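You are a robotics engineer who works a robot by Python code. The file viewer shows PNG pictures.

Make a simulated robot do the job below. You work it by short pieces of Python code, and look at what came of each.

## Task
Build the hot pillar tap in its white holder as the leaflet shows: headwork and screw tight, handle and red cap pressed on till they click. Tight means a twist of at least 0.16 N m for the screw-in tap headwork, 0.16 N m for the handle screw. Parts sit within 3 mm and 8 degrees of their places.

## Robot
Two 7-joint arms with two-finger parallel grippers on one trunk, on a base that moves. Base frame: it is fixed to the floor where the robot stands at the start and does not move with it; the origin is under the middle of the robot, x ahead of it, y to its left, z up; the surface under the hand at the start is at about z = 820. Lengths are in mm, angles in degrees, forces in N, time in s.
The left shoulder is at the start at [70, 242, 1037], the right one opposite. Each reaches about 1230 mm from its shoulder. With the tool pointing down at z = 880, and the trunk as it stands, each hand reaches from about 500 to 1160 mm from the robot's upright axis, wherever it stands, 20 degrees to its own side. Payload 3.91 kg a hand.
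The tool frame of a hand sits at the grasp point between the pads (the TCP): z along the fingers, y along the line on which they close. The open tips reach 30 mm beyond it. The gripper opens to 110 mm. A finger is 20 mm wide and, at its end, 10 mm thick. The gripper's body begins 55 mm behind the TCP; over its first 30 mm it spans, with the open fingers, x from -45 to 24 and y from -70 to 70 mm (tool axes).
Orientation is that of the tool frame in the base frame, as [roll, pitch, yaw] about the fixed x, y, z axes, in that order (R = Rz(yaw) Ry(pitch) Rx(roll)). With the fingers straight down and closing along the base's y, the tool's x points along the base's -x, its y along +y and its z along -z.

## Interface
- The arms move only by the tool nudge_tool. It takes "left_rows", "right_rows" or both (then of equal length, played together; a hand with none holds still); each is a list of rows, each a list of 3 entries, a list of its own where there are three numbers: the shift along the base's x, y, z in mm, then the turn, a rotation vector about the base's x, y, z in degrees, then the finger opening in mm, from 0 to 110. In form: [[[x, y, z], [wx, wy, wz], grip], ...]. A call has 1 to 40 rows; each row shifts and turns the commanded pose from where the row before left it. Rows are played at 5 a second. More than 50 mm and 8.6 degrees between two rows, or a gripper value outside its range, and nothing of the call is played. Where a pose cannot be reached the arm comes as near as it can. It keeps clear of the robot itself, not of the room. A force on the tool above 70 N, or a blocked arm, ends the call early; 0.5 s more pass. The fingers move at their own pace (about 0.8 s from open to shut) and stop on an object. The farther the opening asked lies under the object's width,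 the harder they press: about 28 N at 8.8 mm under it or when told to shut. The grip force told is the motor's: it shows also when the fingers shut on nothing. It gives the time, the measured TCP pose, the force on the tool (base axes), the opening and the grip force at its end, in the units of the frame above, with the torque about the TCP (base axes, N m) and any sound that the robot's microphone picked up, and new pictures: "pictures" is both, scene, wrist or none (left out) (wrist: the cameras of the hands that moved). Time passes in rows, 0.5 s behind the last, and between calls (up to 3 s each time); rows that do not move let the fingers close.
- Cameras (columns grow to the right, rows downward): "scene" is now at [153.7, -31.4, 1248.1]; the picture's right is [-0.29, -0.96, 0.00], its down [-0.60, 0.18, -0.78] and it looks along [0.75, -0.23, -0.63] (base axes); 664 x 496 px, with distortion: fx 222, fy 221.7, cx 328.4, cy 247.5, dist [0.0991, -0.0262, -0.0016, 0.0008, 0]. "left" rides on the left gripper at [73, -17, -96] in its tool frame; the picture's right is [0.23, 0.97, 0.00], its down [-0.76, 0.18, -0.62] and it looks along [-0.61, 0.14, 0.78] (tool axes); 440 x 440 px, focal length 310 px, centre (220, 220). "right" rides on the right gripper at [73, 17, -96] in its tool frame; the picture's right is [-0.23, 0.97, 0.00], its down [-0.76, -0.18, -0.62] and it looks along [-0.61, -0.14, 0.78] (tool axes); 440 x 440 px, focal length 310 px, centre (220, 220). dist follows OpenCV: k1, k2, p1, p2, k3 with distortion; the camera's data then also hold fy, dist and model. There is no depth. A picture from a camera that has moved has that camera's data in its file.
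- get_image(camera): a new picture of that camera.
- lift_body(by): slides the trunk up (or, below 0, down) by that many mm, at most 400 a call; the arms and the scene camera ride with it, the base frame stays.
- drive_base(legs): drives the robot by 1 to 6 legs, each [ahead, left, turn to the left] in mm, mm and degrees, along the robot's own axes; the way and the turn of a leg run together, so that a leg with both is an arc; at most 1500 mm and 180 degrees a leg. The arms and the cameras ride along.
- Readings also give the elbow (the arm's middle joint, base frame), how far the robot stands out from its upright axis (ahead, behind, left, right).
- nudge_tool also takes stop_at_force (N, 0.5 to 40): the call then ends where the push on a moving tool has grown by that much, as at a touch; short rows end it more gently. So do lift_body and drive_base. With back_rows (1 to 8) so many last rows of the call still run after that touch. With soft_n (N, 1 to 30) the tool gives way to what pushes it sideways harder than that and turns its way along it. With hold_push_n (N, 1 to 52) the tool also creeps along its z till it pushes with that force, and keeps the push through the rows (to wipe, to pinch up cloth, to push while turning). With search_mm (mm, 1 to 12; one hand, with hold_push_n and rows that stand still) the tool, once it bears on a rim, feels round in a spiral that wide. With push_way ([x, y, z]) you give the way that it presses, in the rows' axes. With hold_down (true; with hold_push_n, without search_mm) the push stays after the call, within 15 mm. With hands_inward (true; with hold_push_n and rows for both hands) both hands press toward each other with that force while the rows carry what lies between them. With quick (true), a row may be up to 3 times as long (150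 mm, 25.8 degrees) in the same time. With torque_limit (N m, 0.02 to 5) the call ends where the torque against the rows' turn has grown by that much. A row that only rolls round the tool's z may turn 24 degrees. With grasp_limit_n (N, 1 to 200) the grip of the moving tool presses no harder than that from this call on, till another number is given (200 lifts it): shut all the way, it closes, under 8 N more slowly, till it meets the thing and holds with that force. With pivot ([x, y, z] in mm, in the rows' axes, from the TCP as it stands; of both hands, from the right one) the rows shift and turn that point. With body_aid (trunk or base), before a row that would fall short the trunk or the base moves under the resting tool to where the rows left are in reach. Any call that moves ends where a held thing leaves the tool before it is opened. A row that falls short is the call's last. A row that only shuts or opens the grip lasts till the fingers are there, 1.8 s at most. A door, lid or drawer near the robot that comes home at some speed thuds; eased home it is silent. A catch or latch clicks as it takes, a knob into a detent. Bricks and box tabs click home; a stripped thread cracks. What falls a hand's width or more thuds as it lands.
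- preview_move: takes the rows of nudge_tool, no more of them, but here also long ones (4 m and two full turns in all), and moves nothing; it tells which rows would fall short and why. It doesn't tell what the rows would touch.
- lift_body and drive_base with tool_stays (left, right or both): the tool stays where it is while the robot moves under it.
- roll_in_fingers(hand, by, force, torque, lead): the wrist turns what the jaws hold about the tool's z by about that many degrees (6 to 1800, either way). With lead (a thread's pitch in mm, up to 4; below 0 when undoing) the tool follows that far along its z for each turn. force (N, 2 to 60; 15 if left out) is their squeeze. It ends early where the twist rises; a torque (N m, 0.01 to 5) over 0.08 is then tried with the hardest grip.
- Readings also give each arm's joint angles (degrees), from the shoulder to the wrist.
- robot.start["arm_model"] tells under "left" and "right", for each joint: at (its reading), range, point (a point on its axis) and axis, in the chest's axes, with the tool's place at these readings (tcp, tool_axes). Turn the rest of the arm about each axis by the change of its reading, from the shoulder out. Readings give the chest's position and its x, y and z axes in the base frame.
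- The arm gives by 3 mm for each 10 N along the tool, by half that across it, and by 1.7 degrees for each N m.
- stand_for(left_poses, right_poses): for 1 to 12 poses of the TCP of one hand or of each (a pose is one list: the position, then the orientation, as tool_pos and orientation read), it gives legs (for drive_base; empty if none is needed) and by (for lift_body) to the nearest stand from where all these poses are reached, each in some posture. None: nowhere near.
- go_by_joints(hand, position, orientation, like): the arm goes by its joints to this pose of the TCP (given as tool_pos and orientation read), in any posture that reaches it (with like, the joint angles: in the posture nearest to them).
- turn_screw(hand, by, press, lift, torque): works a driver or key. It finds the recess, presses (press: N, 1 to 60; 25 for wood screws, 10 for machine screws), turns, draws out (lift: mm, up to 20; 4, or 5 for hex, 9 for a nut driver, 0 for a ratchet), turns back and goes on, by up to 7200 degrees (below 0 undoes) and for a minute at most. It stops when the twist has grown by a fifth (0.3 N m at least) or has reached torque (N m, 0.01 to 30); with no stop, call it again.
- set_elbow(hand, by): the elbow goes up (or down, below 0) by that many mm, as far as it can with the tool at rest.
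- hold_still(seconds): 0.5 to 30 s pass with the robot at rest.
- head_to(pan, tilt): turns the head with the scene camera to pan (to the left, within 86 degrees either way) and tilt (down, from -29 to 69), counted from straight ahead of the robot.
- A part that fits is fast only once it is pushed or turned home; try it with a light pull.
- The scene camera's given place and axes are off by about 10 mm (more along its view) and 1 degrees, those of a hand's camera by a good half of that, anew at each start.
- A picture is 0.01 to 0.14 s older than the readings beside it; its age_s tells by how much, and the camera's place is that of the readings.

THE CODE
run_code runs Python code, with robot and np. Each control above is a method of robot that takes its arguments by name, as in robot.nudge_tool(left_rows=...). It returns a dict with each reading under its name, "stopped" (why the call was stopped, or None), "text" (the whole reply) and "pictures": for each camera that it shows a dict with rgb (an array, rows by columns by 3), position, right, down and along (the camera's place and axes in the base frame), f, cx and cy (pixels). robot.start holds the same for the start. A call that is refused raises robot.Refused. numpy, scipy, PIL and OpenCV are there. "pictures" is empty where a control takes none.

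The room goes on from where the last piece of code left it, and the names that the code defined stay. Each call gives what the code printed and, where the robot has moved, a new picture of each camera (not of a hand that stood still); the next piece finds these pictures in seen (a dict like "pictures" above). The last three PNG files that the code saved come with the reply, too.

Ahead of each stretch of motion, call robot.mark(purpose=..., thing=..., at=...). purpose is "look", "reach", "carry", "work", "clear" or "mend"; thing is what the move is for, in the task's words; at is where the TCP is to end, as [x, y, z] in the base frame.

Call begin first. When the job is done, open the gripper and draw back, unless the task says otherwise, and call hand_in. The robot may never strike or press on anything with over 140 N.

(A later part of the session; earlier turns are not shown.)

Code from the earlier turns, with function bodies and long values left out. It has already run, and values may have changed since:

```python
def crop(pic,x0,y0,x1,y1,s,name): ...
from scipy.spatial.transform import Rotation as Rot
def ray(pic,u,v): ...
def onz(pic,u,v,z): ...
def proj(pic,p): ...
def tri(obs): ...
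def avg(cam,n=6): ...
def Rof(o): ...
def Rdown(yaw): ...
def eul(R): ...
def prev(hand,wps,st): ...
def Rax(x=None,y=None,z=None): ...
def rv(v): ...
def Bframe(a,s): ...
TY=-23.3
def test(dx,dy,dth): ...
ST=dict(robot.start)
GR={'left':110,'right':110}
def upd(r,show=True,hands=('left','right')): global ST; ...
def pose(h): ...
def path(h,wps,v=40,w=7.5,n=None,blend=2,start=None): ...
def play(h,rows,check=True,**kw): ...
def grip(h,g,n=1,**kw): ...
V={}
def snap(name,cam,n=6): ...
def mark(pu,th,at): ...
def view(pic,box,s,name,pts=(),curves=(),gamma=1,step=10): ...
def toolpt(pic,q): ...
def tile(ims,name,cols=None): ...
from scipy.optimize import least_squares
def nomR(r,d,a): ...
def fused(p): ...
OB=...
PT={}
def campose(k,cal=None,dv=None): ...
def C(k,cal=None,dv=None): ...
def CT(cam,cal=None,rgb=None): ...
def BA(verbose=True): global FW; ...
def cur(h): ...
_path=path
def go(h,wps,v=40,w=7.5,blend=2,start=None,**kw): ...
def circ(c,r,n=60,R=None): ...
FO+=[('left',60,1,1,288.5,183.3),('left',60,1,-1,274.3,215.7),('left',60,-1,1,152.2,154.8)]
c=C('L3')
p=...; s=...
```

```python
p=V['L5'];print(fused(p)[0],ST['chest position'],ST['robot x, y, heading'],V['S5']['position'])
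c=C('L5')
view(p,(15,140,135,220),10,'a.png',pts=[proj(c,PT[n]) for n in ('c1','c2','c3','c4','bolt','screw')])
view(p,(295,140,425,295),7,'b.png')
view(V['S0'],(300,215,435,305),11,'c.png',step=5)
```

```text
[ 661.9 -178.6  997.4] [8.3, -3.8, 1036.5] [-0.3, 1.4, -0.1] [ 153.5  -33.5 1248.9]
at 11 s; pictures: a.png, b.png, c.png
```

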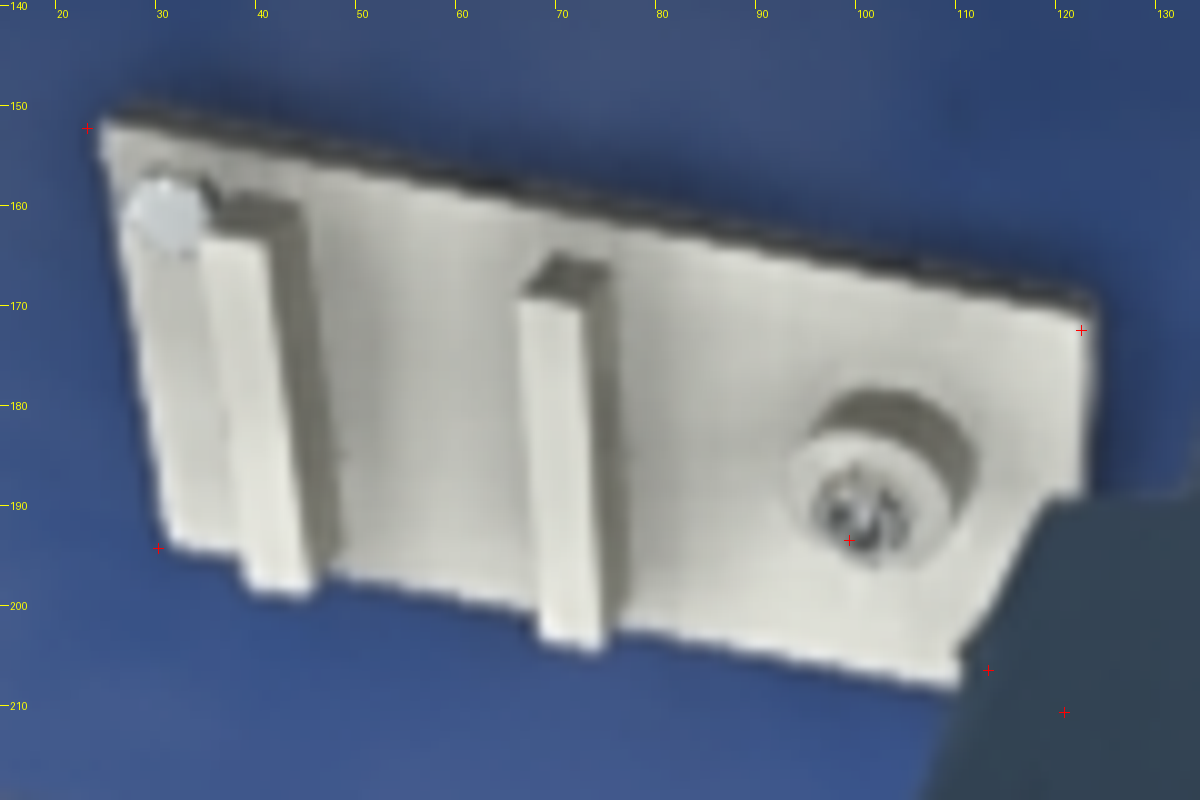

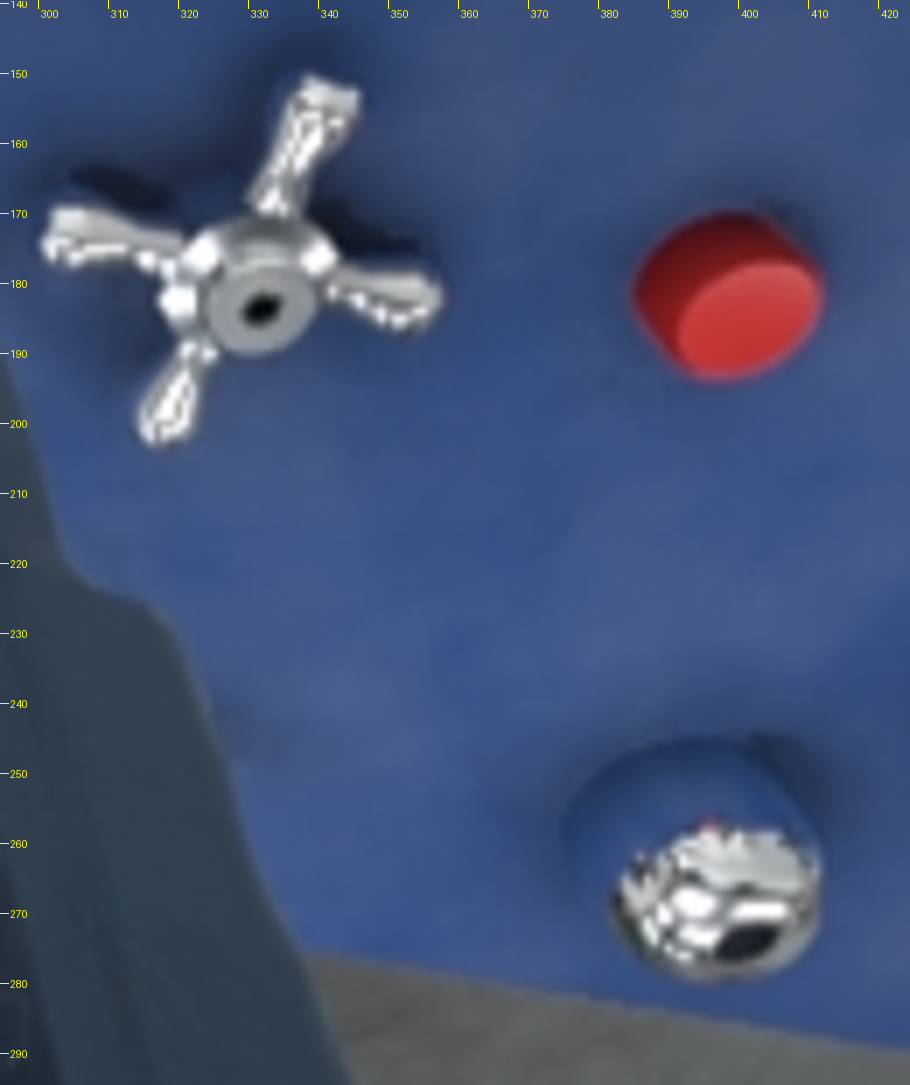

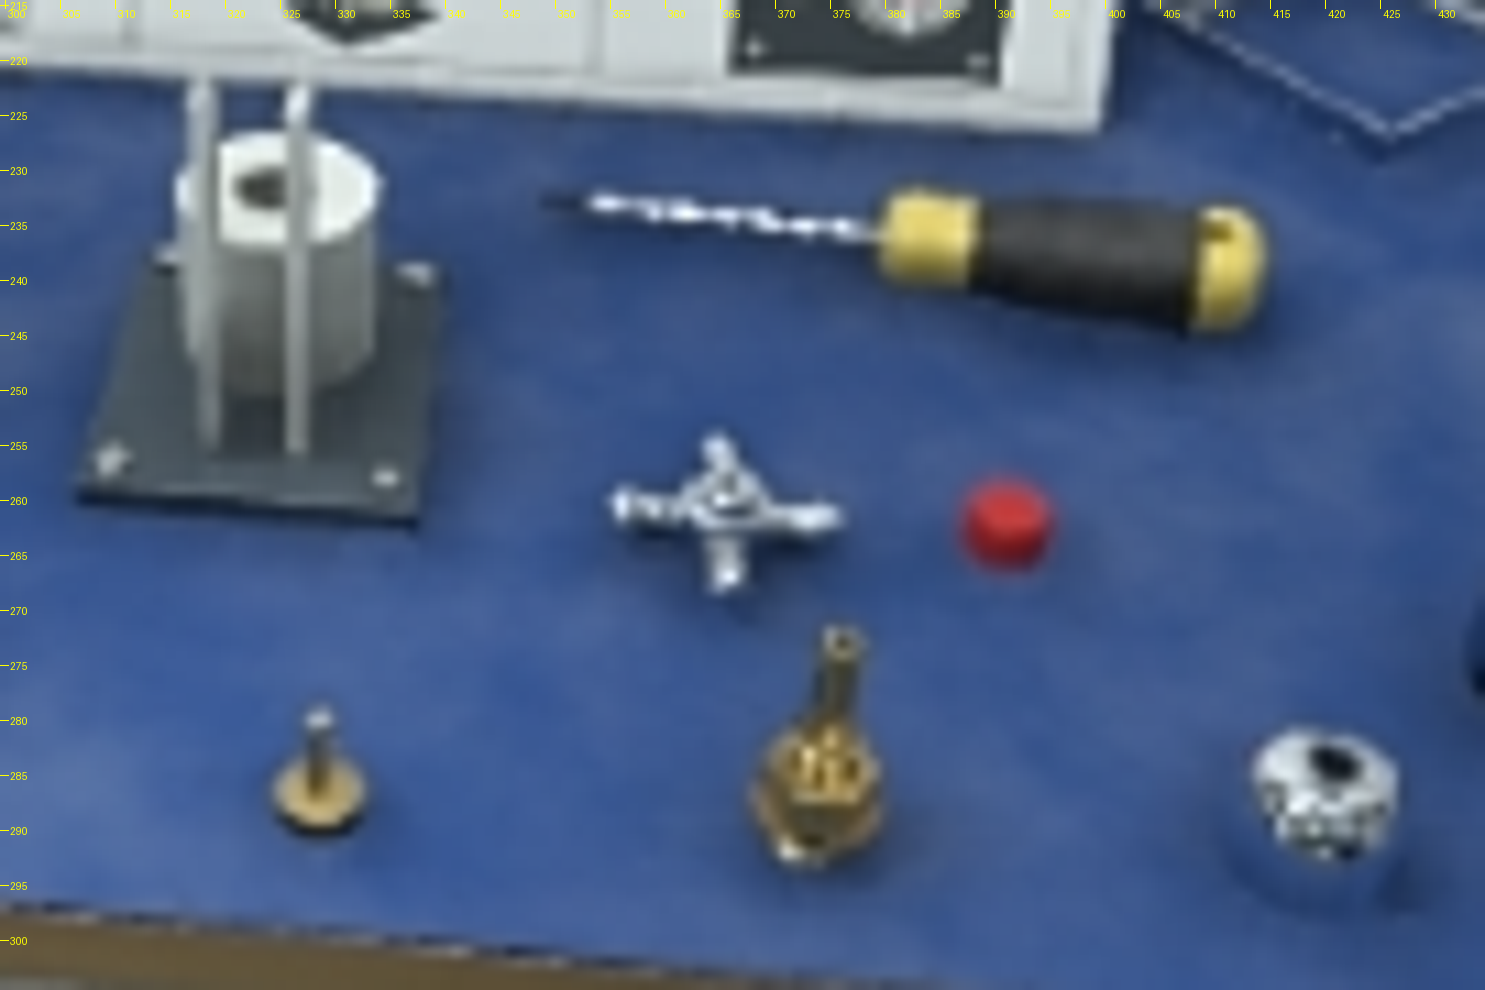

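```python
def add(k,**d):
    for n,uv in d.items(): OB.setdefault(n,{})[k]=uv
add('L5',c4=(24.3,151.6),c3=(123.7,171.4),c1=(31.2,193.8),screw=(100.5,191.8),hbBR=(276.5,43.4),hbFL=(163.3,137.7),hole=(218.8,92.7),hbBL=(179,16.3),jtop=(211.5,249.6),cap=(401.6,185.5),handle=(331.7,183.7),shroud=(401,274),postR=(218.5,204))
add('S0',hbFL=(309.6,256.1),hbBR=(337.3,239.1),hbBL=(315.2,237.6),hole=(324.8,231.5),jtop=(328.5,279.8),cap=(391.3,260.9),handle=(365.7,258.8),shroud=(420.8,284),postR=(326.6,223.5))
FO+=[('left',45.7,1,1,273.3,180.3),('left',45.7,-1,1,168.8,158.7)]
BA()
def edgefit(pic,c,r,R=None,sign=0,w=4,n=72,free='xyr',ang=None,chan=None,it=2,show=False):
    """fit a circle (centre c, radius r) to picture edges"""
    from scipy.ndimage import map_coordinates,gaussian_filter1d
    g=pic['rgb'].astype(float);x=np.array([*c,r],float);idx=['xyzr'.index(a) for a in free]
    t=np.linspace(0,2*np.pi,n,endpoint=False)
    def cp(x,t):
        q=np.stack([x[3]*np.cos(t),x[3]*np.sin(t),0*t],1);return proj(pic,x[:3]+(q if R is None else R.apply(q)))
    if ang is not None:
        d=cp(x,t)-proj(pic,x[:3]);a=np.degrees(np.arctan2(d[:,1],d[:,0]))
        t=t[np.any([((a-a0)%360)<=(a1-a0) for a0,a1 in ang],0)]
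    for _ in range(it):
        q=cp(x,t);tg=cp(x,t+.01)-q;nr=np.stack([tg[:,1],-tg[:,0]],1);nr/=np.linalg.norm(nr,axis=1)[:,None]
        nr*=np.sign(((q-proj(pic,x[:3]))*nr).sum(1))[:,None]
        s=np.arange(-w,w+.01,.1);pp=q[:,None]+nr[:,None]*s[None,:,None]
        pr=np.stack([map_coordinates(g[...,j],[pp[...,1],pp[...,0]],order=1) for j in range(3)],-1)
        gr=gaussian_filter1d(pr,6,axis=1,order=1,mode='nearest')
        sc=np.linalg.norm(gr,axis=2) if sign==0 else sign*(gr@np.array(chan if chan is not None else [1,1,1.]))
        e=q+nr*s[sc.argmax(1)][:,None]
        def f(y):
            z=x.copy();z[idx]=y;return ((cp(z,t)-e)*nr).sum(1)
        so=least_squares(f,x[idx],loss='cauchy',f_scale=.4);x[idx]=so.x
    print('fit',np.round(x,2).tolist(),'med res',round(float(np.median(np.abs(so.fun))),2));return x
c=C('L5')
edgefit(c,PT['hole'],28,sign=-1);edgefit(c,PT['hole'],11,sign=1)
for k in ('L1','L2','L3'): edgefit(C(k),PT['washer']-[0,0,.5],22.8,free='xyr')
for k in ('L4','L5'): edgefit(CT('left',rgb=V[k]['rgb']),[0,0,25.5],22.8,free='xyz')
```

```text
left [2.54, 0.54, 5.62, -0.12, -0.03, -0.06] sd [0.63, 0.48, 0.57, 0.23, 0.17, 0.09]
right [-6.96, -2.62, 3.88, 0.03, -0.4, 1.02] sd [0.65, 0.65, 0.49, 0.23, 0.24, 0.12]
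scene [1.89, -1.39, 0.26, 0.34, -0.02, -0.03] sd [4.11, 3.57, 3.71, 0.46, 0.33, 0.27]
fw [9.6 0.9] cost 17.7 big []
c1 [600.9  26.9 825.4] [0.4 0.9 1.4]
c2 [564.7 -55.7 825. ] [0.5 0.5 1.6]
c3 [608.6 -75.2 826.1] [0.4 0.5 1.3]
c4 [644.6   7.3 826.1] [0.5 0.7 1.3]
bolt [574.  -52.4 829.4] [0.4 0.5 1.6]
screw [597.5 -50.7 838.6] [0.4 0.5 1.4]
washer [611.3 -10.1 836.6] [0.4 0.8 1.5]
hbBR [ 691.4 -226.5  830.5] [0.7 0.7 2.2]
leafBR [ 710.3 -461.4  822.7] [2.  1.4 4. ]
hbFL [ 636.4 -123.8  830.5] [0.7 0.7 1.8]
hole [ 678.1 -181.4  877.6] [0.7 0.6 1.9]
hbBL [ 720.4 -160.7  830.6] [0.6 0.6 2.4]
jtop [ 514.4 -142.9  849.8] [1.1 0.7 1.6]
cap [ 548.9 -336.6  832.1] [1.2 1.2 1.9]
handle [ 568.7 -267.7  840.5] [1.1 0.9 1.8]
shroud [ 439.2 -346.6  850.1] [1.5 1.3 1.8]
postR [ 630.7 -172.8  935.5] [0.9 0.6 1.4]
{'L1': array([ 0. ,  0. ,  0.1, -0. ,  0. ,  0. ]), 'L2': array([-0.1,  0.3, -0.2,  0. ,  0. , -0. ]), 'L3': array([ 0.1, -0.6, -0.1,  0. , -0. ,  0. ]), 'L5': array([-0. ,  0.2,  0.1,  0. ,  0. , -0. ]), 'R0': array([-0., -0.,  0., -0.,  0., -0.]), 'S0': array([ 0., -0.,  0., -0., -0.,  0.])}
fit [677.45, -181.38, 877.64, 27.02] med res 0.09
fit [677.76, -181.43, 877.64, 10.56] med res 0.09
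fit [611.39, -9.49, 836.13, 23.15] med res 0.18
fit [611.26, -9.16, 836.13, 23.41] med res 0.29
fit [611.15, -9.07, 836.13, 23.57] med res 0.43
fit [2.78, -0.37, 19.74, 22.8] med res 0.5
fit [2.42, -0.18, 20.3, 22.8] med res 0.4
at 11 s; pictures: none, as the robot has not moved
```

```python
TY=-23.7;T=Rot.from_euler('z',TY,degrees=True);U=T.apply([1,0,0]);Vv=T.apply([0,1,0])
H=np.array([677.6,-181.4,877.6])
c4=C('L4');wt=c4['tR'].inv().apply(np.array([611.2,-9.2,836])-c4['tp']);print(wt)
R=Rdown(TY+180);tg=H-R.apply([wt[0],0,0]);tg[2]=913
mark('carry','black base washer',[tg[0],tg[1],908])
go('left',[(tg+[0,0,35],R,None),(tg,R,None)],v=25)
p=snap('L6','left');print(fused(p)[0]);c=C('L6')
view(p,(130,30,330,250),5.5,'a.png',gamma=.7,pts=[proj(c,PT[n]) for n in ('hbBR','hbBL','hbFL')],curves=[proj(c,circ(H,27)),proj(c,circ(H,10.6))])
```

```text
[-0.5  1.3 27. ]
t 12.7 stopped: None
left pos [677.8, -181.7, 913.7] ori [-179.8, 0.3, -23.5] F [-0.2, 0.7, -1.0] M [0.0, -0.02, 0.01] open 45.7 gf 7.4 
   q [107.5, 10.8, -101.9, 98.4, -74.3, 79.6, 60.8] elbow [584.1, 309.4, 1191.8]
  * left joints allow a turn about the tool's z of [230.0, -140.0]
[ 677.7 -181.7  913.8]
at 13 s; pictures: scene, left, a.png
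```

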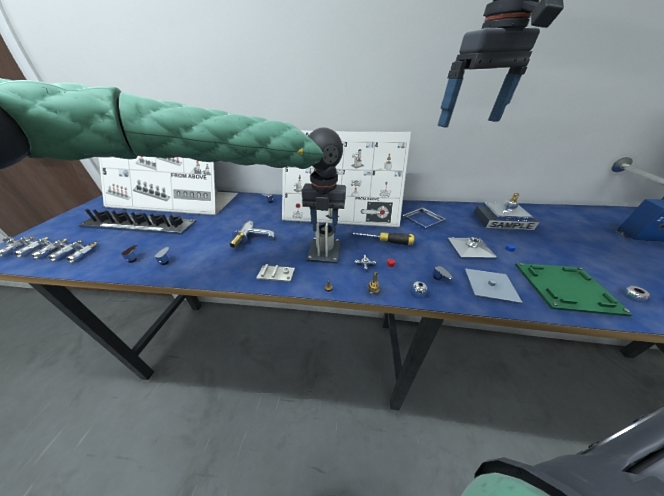

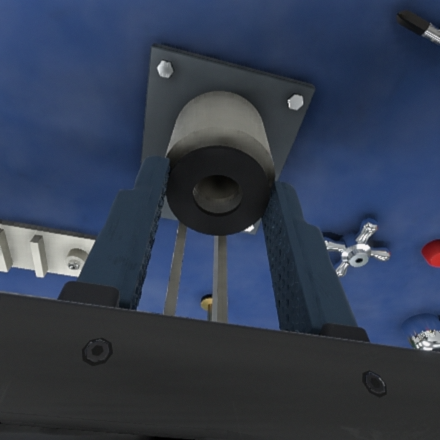

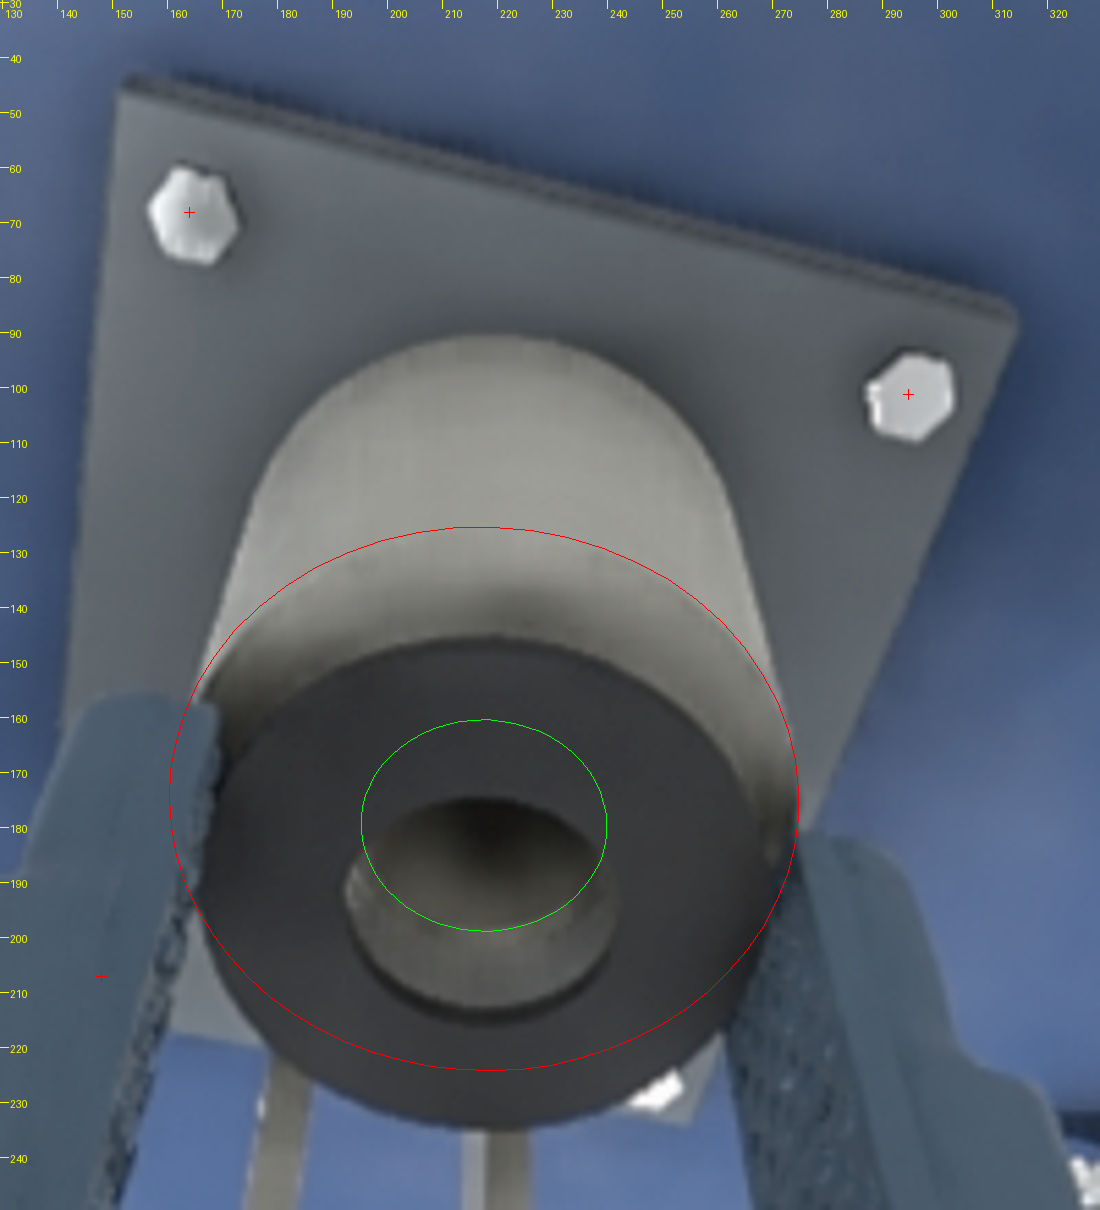

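```python
r=play('left',[[[0,0,-2],[0,0,0],0]]*2+[[[0,0,-1],[0,0,0],0]]*5,stop_at_force=2.5)
p=snap('L7','left');print(fused(p)[0]);c=C('L7')
view(p,(130,50,330,250),6,'a.png',gamma=.55,pts=[proj(c,PT[n]) for n in ('hbBR','hbBL','hbFL')],curves=[proj(c,circ(H+[0,0,4],23.2)),proj(c,circ(H,10.6)),proj(c,circ(H+[0,0,4],11))])
```

```text
t 14.8 stopped: stopped in row 7 (left hand): the force on the tool changed by as much as was asked; the commanded pose now lies on the row's line, as far along as the tool got
left pos [678.1, -181.0, 908.5] ori [-179.8, 0.3, -23.5] F [0.4, 0.8, 0.8] M [0.01, 0.02, 0.0] open 45.7 gf 7.1 
   q [107.2, 10.8, -102.1, 98.5, -74.7, 79.3, 60.9] elbow [582.5, 306.4, 1187.3]
  * left joints allow a turn about the tool's z of [230.0, -140.0]
  * stopped in row 7 (left hand) the force on the tool changed by as much as was asked; the commanded pose now lies on the row's line, as far along as the tool got
[ 678.2 -180.6  909. ]
at 15 s; pictures: scene, left, a.png
```

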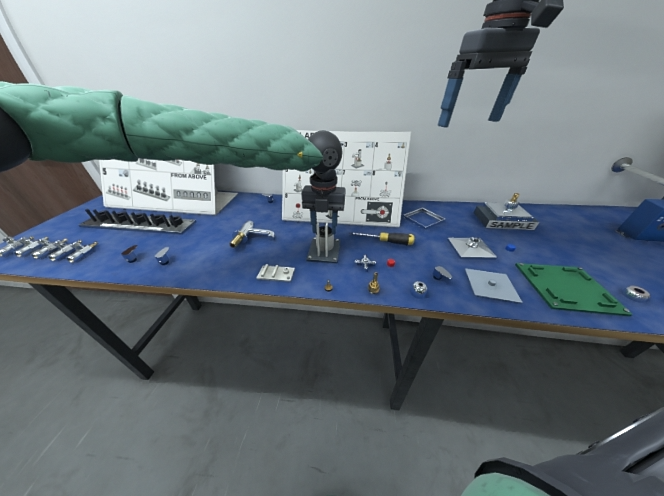

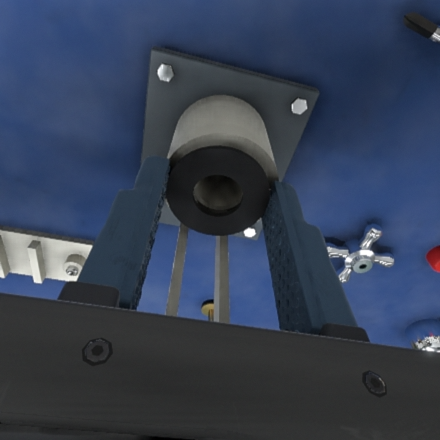

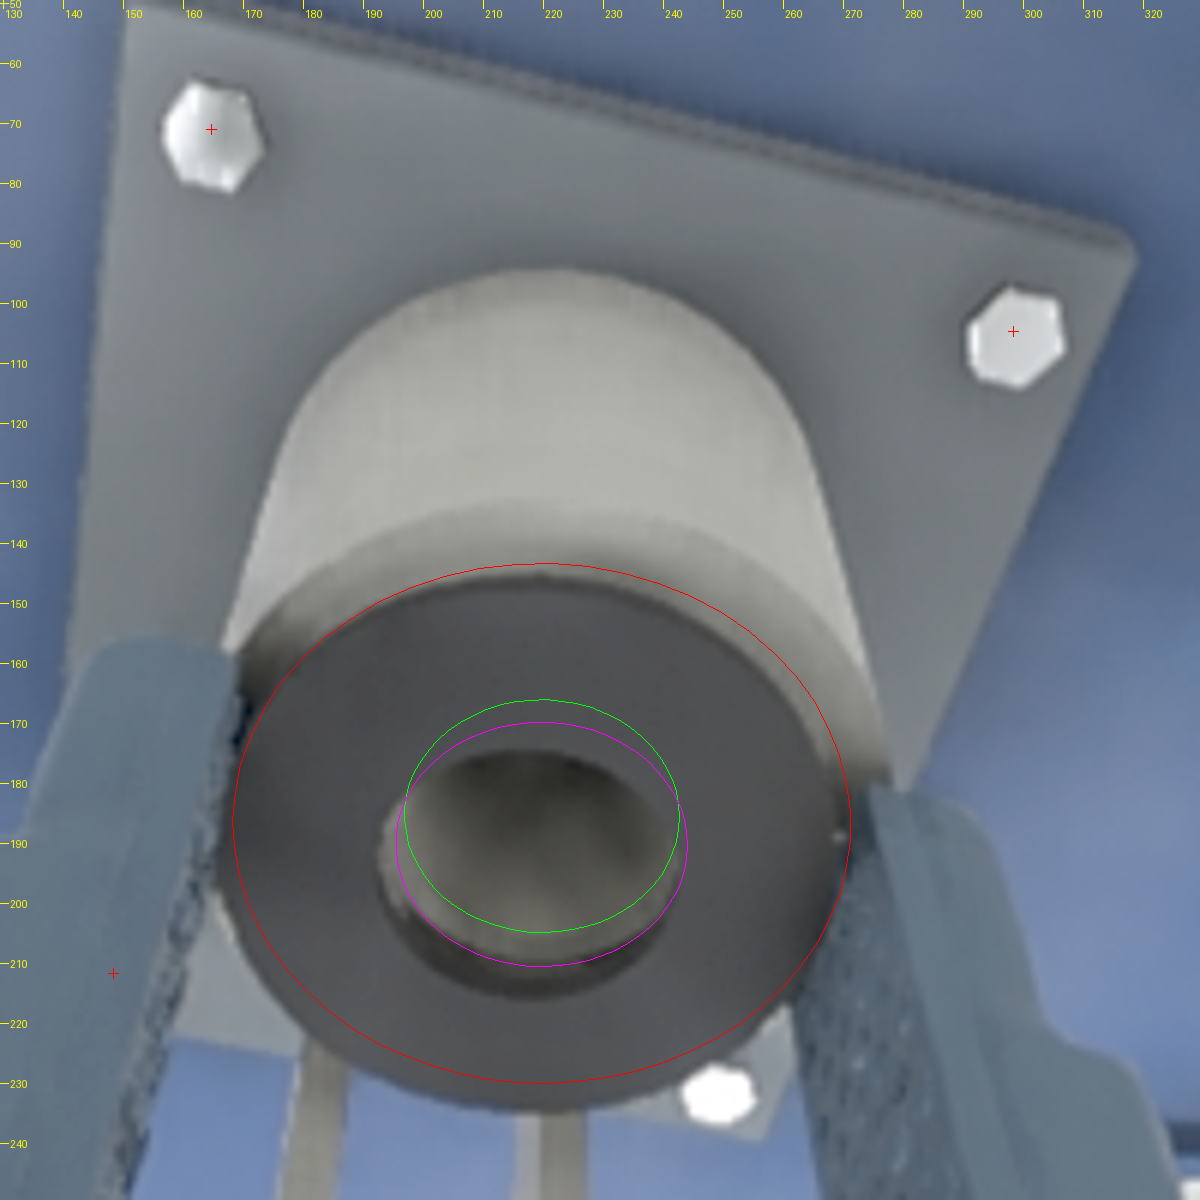

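```python
add('L6',hbBL=(164.8,68.8),hbBR=(295.2,101.7))
add('L7',hbBL=(165,72.2),hbBR=(298.8,105.9),hbFR=(249.3,232))
OB['hole']['L5']=tuple(proj(C('L5'),H))
del OB['washer']
BA()
c=C('L7')
wi=edgefit(CT('left',rgb=V['L5']['rgb']),[-1,0,26],11,free='xyr',ang=[(170,370)],sign=-1)
wo=edgefit(CT('left',rgb=V['L5']['rgb']),[-1,0,26],23.3,free='xyr',ang=[(10,170)],sign=1)
wb=edgefit(CT('left',rgb=V['L5']['rgb']),[-1,0,28],11,free='xyr',ang=[(-10,190)],sign=-1)
print('hole in tool',c['tR'].inv().apply(PT['hole']-c['tp']))
x=edgefit(c,PT['hole'],27,free='xy',ang=[(215,335)],w=3,sign=1);print(c['tR'].inv().apply(x[:3]-c['tp']))
x=edgefit(c,[*PT['hole'][:2],827.5],27,free='xy',ang=[(200,340)],w=5,sign=-1);print(c['tR'].inv().apply(x[:3]-c['tp']))
x=edgefit(C('L5'),[*PT['hole'][:2],827.5],27,free='xy',ang=[(200,340)],w=5,sign=-1)
```

```text
code9:67: RuntimeWarning: invalid value encountered in sqrt
  sd=un(np.sqrt(np.diag(np.linalg.inv(s.jac.T@s.jac))))
left [2.64, 0.52, 5.54, -0.13, -0.03, -0.05] sd [0.61, 0.47, 0.55, 0.22, 0.17, 0.09]
right [-6.89, -2.65, 3.82, 0.02, -0.39, 1.03] sd [0.63, 0.57, 0.48, 0.22, 0.21, 0.12]
scene [1.32, -1.51, 0.4, 0.39, -0.03, 0.0] sd [4.07, 3.59, 3.65, 0.44, 0.33, 0.27]
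fw [9.6 0.9] cost 17.3 big []
c1 [600.8  26.7 825.7] [0.4 0.8 1.2]
c2 [564.7 -55.8 825.3] [0.5 0.5 1.4]
c3 [608.6 -75.3 826.4] [0.4 0.4 1.1]
c4 [644.6   7.1 826.4] [0.4 0.6 1.1]
bolt [574.  -52.6 829.7] [0.4 0.5 1.5]
screw [597.5 -50.8 838.9] [0.4 0.5 1.2]
hbBR [ 691.3 -226.5  831.1] [0.6 0.5 1.6]
leafBR [ 710.1 -461.3  823.3] [2.  1.2 3.8]
hbFL [ 636.3 -123.9  830.9] [0.7 0.6 1.6]
hole [ 677.6 -181.5  878.4] [0.7 0.5 1.7]
hbBL [ 720.2 -160.9  831.3] [0.5 0.5 1.8]
jtop [ 514.4 -142.9  850.1] [1.1 0.7 1.4]
cap [ 548.7 -336.6  832.4] [1.2 1.1 1.7]
handle [ 568.6 -267.7  840.9] [1.1 0.8 1.6]
shroud [ 439.1 -346.6  850.4] [1.5 1.1 1.6]
postR [ 630.8 -172.9  935.9] [0.9 0.5 1.3]
hbFR [ 759.4 -196.6 1004.5] [nan nan nan]
{'L1': array([ 0., -0.,  0., -0.,  0.,  0.]), 'L2': array([-0.1,  0.3, -0.1, -0. ,  0. , -0. ]), 'L3': array([ 0.1, -0.6, -0. ,  0. , -0. ,  0. ]), 'L5': array([-0.2,  0.2,  0.1,  0. ,  0. , -0. ]), 'L6': array([ 0.1,  0.2,  0.2,  0. , -0. , -0. ]), 'L7': array([ 0.2, -0. , -0.2,  0. , -0. ,  0. ]), 'R0': array([-0., -0.,  0., -0.,  0., -0.]), 'S0': array([ 0., -0.,  0., -0., -0.,  0.])}
fit [-1.78, 0.22, 26.0, 11.28] med res 0.15
fit [-2.14, 0.76, 26.0, 23.43] med res 0.1
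fit [-1.57, 0.37, 28.0, 11.37] med res 0.11
hole in tool [-0.1  1.2 30.4]
fit [677.17, -181.34, 878.39, 27.0] med res 0.11
[-0.6  1.2 30.4]
fit [676.92, -181.2, 827.5, 27.0] med res 0.08
[-0.7  1.4 81.3]
fit [677.12, -181.38, 827.5, 27.0] med res 0.06
at 15 s; pictures: none, as the robot has not moved
```

```python
del OB['hbFR']
H=np.array([677.3,-181.4,878.4])
d=c['tR'].apply([1.3,.85,-.2])
r=play('left',[[list(map(float,d)),[0,0,0],0],[[0,0,0],[0,0,0],0]])
p=snap('L8','left');c=C('L8')
x=edgefit(c,[*H[:2],H[2]],27,free='xy',ang=[(215,335)],w=4,sign=1);e=c['tR'].inv().apply(x[:3]-c['tp']);print(e)
x=edgefit(c,[*H[:2],827.5],27,free='xy',ang=[(200,340)],w=5,sign=-1);print(c['tR'].inv().apply(x[:3]-c['tp']))
view(V['S0'],(222,210,285,255),18,'a.png',step=5)
view(V['L1'],(0,150,145,280),8,'b.png')
view(V['L0'],(95,45,235,160),9,'c.png')
```

```text
t 15.6 stopped: None
left pos [677.6, -182.9, 907.5] ori [-179.8, 0.3, -23.4] F [0.8, 0.6, 1.4] M [0.03, -0.03, 0.02] open 45.5 gf 6.5 
   q [107.1, 10.7, -102.1, 98.3, -74.7, 79.3, 60.9] elbow [588.2, 308.0, 1188.8]
  * left joints allow a turn about the tool's z of [230.0, -140.0]
fit [678.08, -182.16, 878.4, 27.0] med res 0.15
[-1.4  0.3 29.5]
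fit [677.65, -182.09, 827.5, 27.0] med res 0.12
[-1.6  0.5 80.4]
at 16 s; pictures: scene, a.png, b.png, c.png
```

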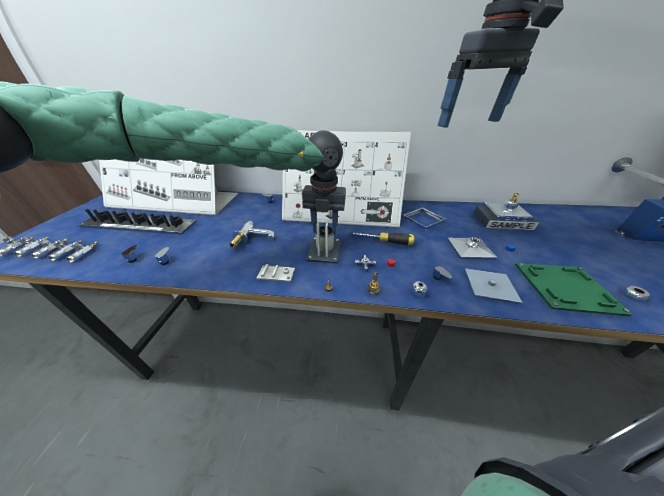

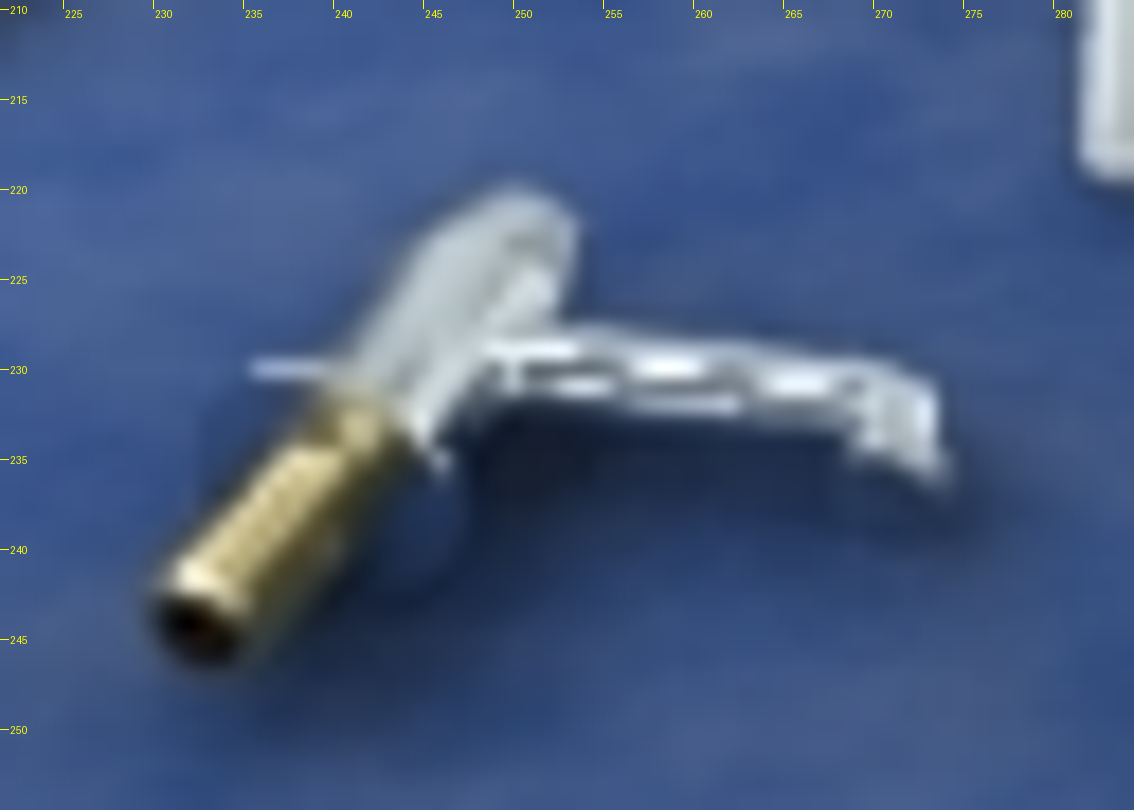

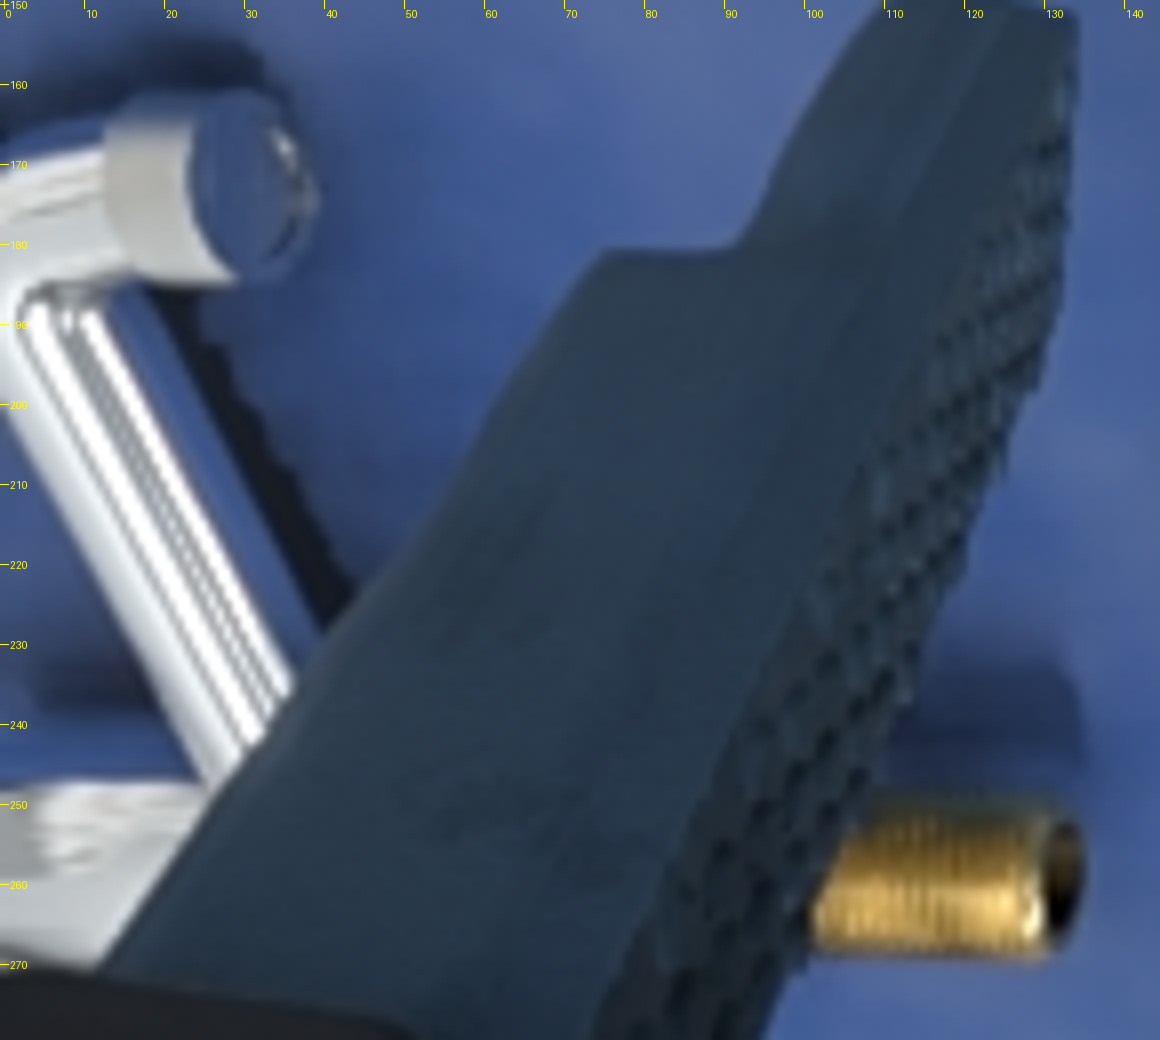

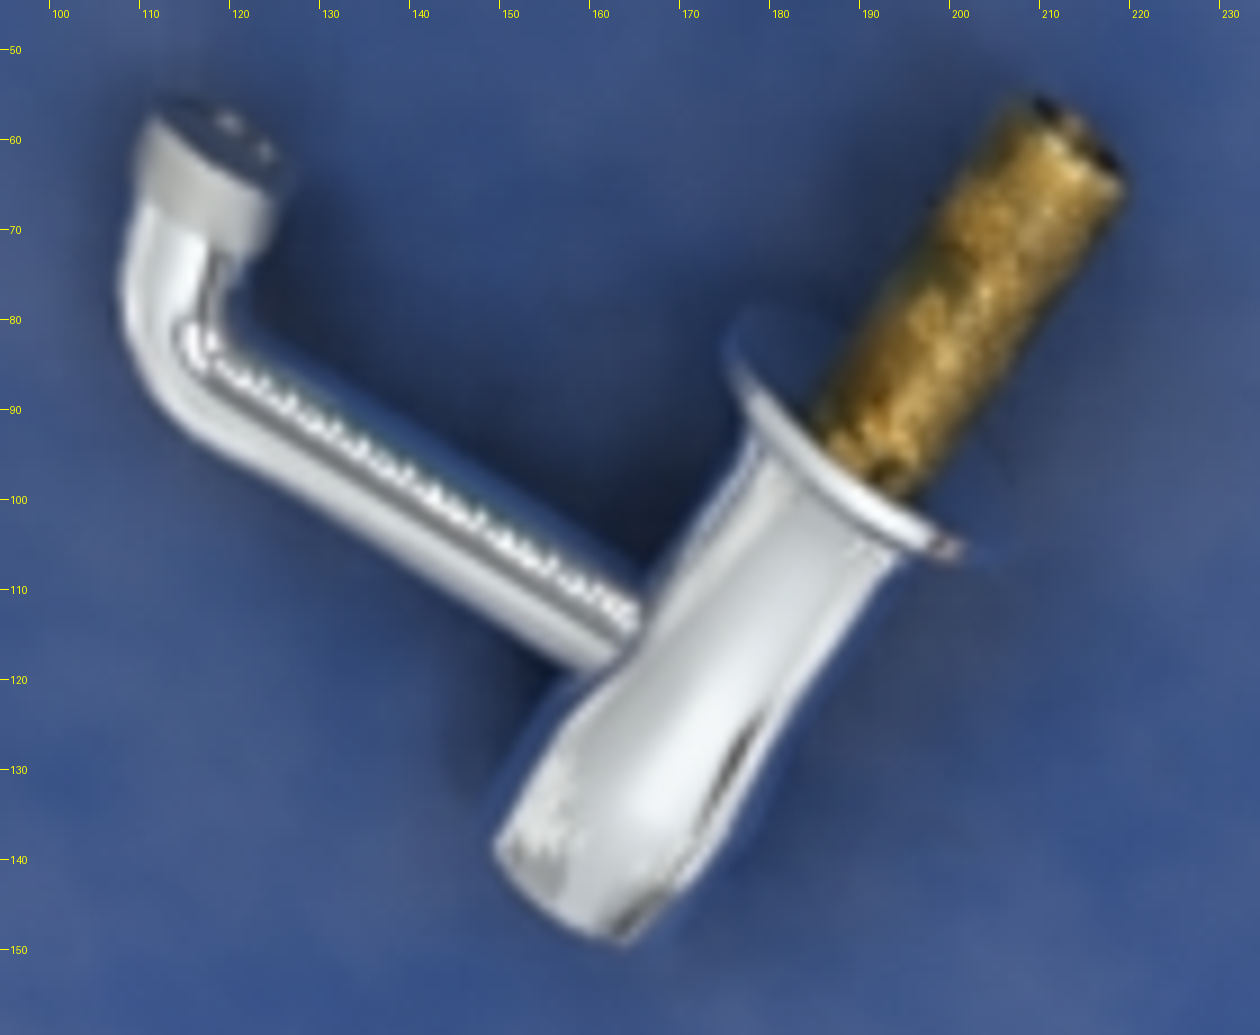

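```python
tail,e1=tri([(C('L0'),213.3,60),(C('L1'),132,259.3),(C('S0'),232.3,244.3)])
sp,e2=tri([(C('L0'),119,61),(C('L1'),31,172.5),(C('S0'),271.5,237)])
fl,e3=tri([(C('L0'),191.5,93),(C('S0'),240,236.3)])
print(tail,e1,sp,e2,fl,e3,onz(C('L0'),158,142,840))
t,R=cur('left')
mark('clear','black base washer',t+[0,0,75])
rows=[[[0,0,0],[0,0,0],54]];GR['left']=54
rows+=_path('left',[(t+[0,0,78],None,54)],v=30,start=(t,R))
play('left',rows)
p=snap('L9','left');c=C('L9')
x=edgefit(c,H,27,free='xy',sign=-1);y=edgefit(c,H+[0,0,2],23.3,free='xyr',sign=1)
view(p,(130,0,330,250),4.5,'a.png',gamma=.7)
```

```text
[736.4  82.2 846.4] [0.9, 0.4, 0.8] [766.4 -27.  829. ] [0.5, 1.2, 1.5] [779.4  63.3 841.8] [0.2, 0.2] [853.4  30.4 840. ]
t 17.4 stopped: None
left pos [680.8, -183.0, 986.1] ori [-179.8, 0.3, -23.4] F [0.7, -0.5, -0.3] M [-0.01, 0.0, 0.02] open 54.3 gf 0.1 
   q [110.8, 11.0, -98.3, 96.4, -70.4, 84.0, 59.3] elbow [574.8, 311.8, 1224.7]
  * left joints allow a turn about the tool's z of [230.0, -150.0]
fit [678.17, -181.54, 878.4, 27.0] med res 0.18
fit [679.41, -182.54, 880.4, 22.95] med res 0.16
at 17 s; pictures: scene, left, a.png
```

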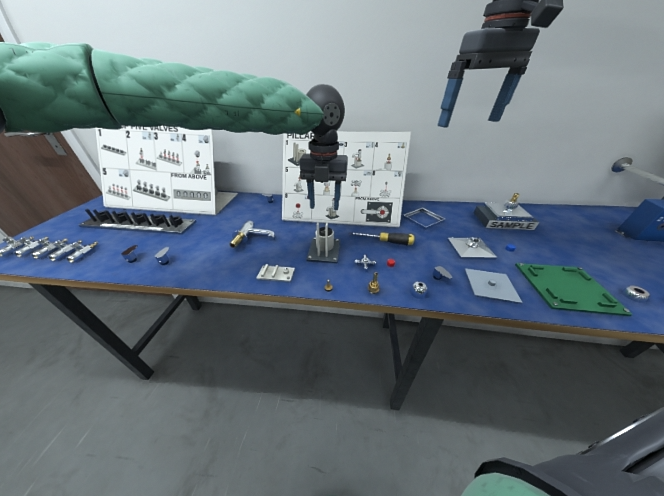

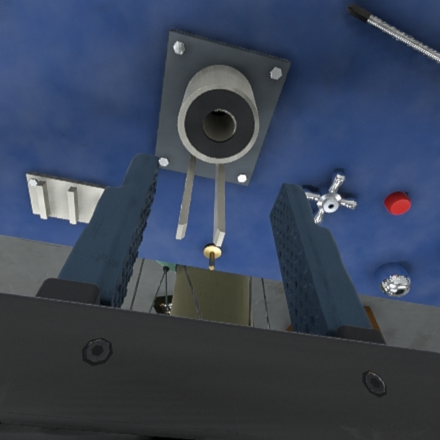

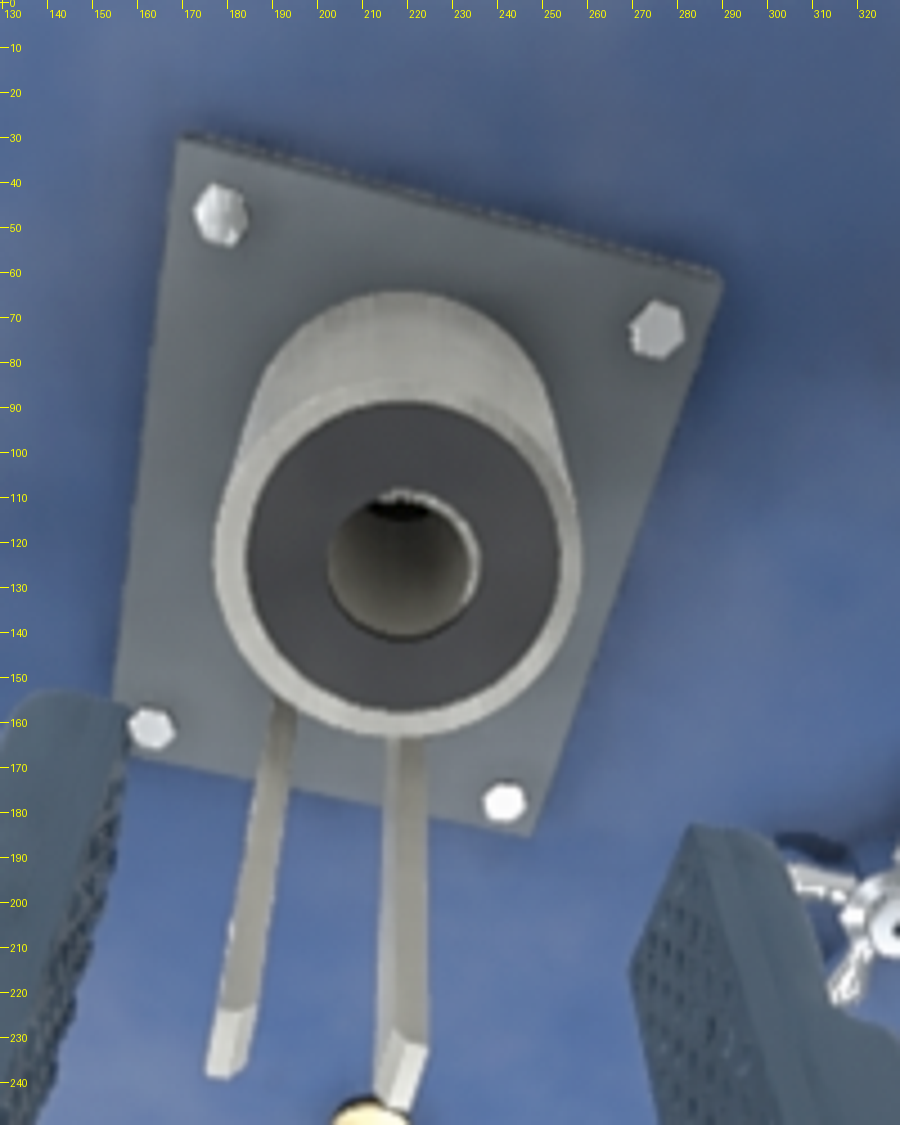

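```python
WOFF=y[:2]-x[:2]
top=np.array([853.4,30.4,840]);a=(top-tail)/np.linalg.norm(top-tail)
th=np.radians(12)
G=Rax(y=-Vv,z=-np.sin(th)*U+[0,0,-np.cos(th)])
gp=tail+a*109-G.apply([0,0,17]);print(gp)
mark('reach','tap body',gp)
go('left',[(T.apply([730,300,980]),None,None),(gp-G.apply([0,0,70]),G,60)],blend=4)
p=snap('L10','left');c=C('L10')
view(p,(120,40,400,280),4.5,'a.png',gamma=.7,pts=[proj(c,tail+a*s) for s in (0,49,84,109,128)]+[proj(c,sp)])
```

```text
[839.2  36.7 857.6]
t 19.7 stopped: None
left pos [851.7, 31.7, 925.9] ori [-180.0, 12.0, -23.6] F [-0.6, 0.0, 0.2] M [-0.01, -0.02, -0.04] open 60.4 gf 0.1 
   q [104.3, 22.0, -103.4, 80.4, -69.4, 94.2, 32.4] elbow [572.6, 411.0, 1159.5]
  * left joints allow a turn about the tool's z of [200.0, -160.0]
at 20 s; pictures: scene, left, a.png
```

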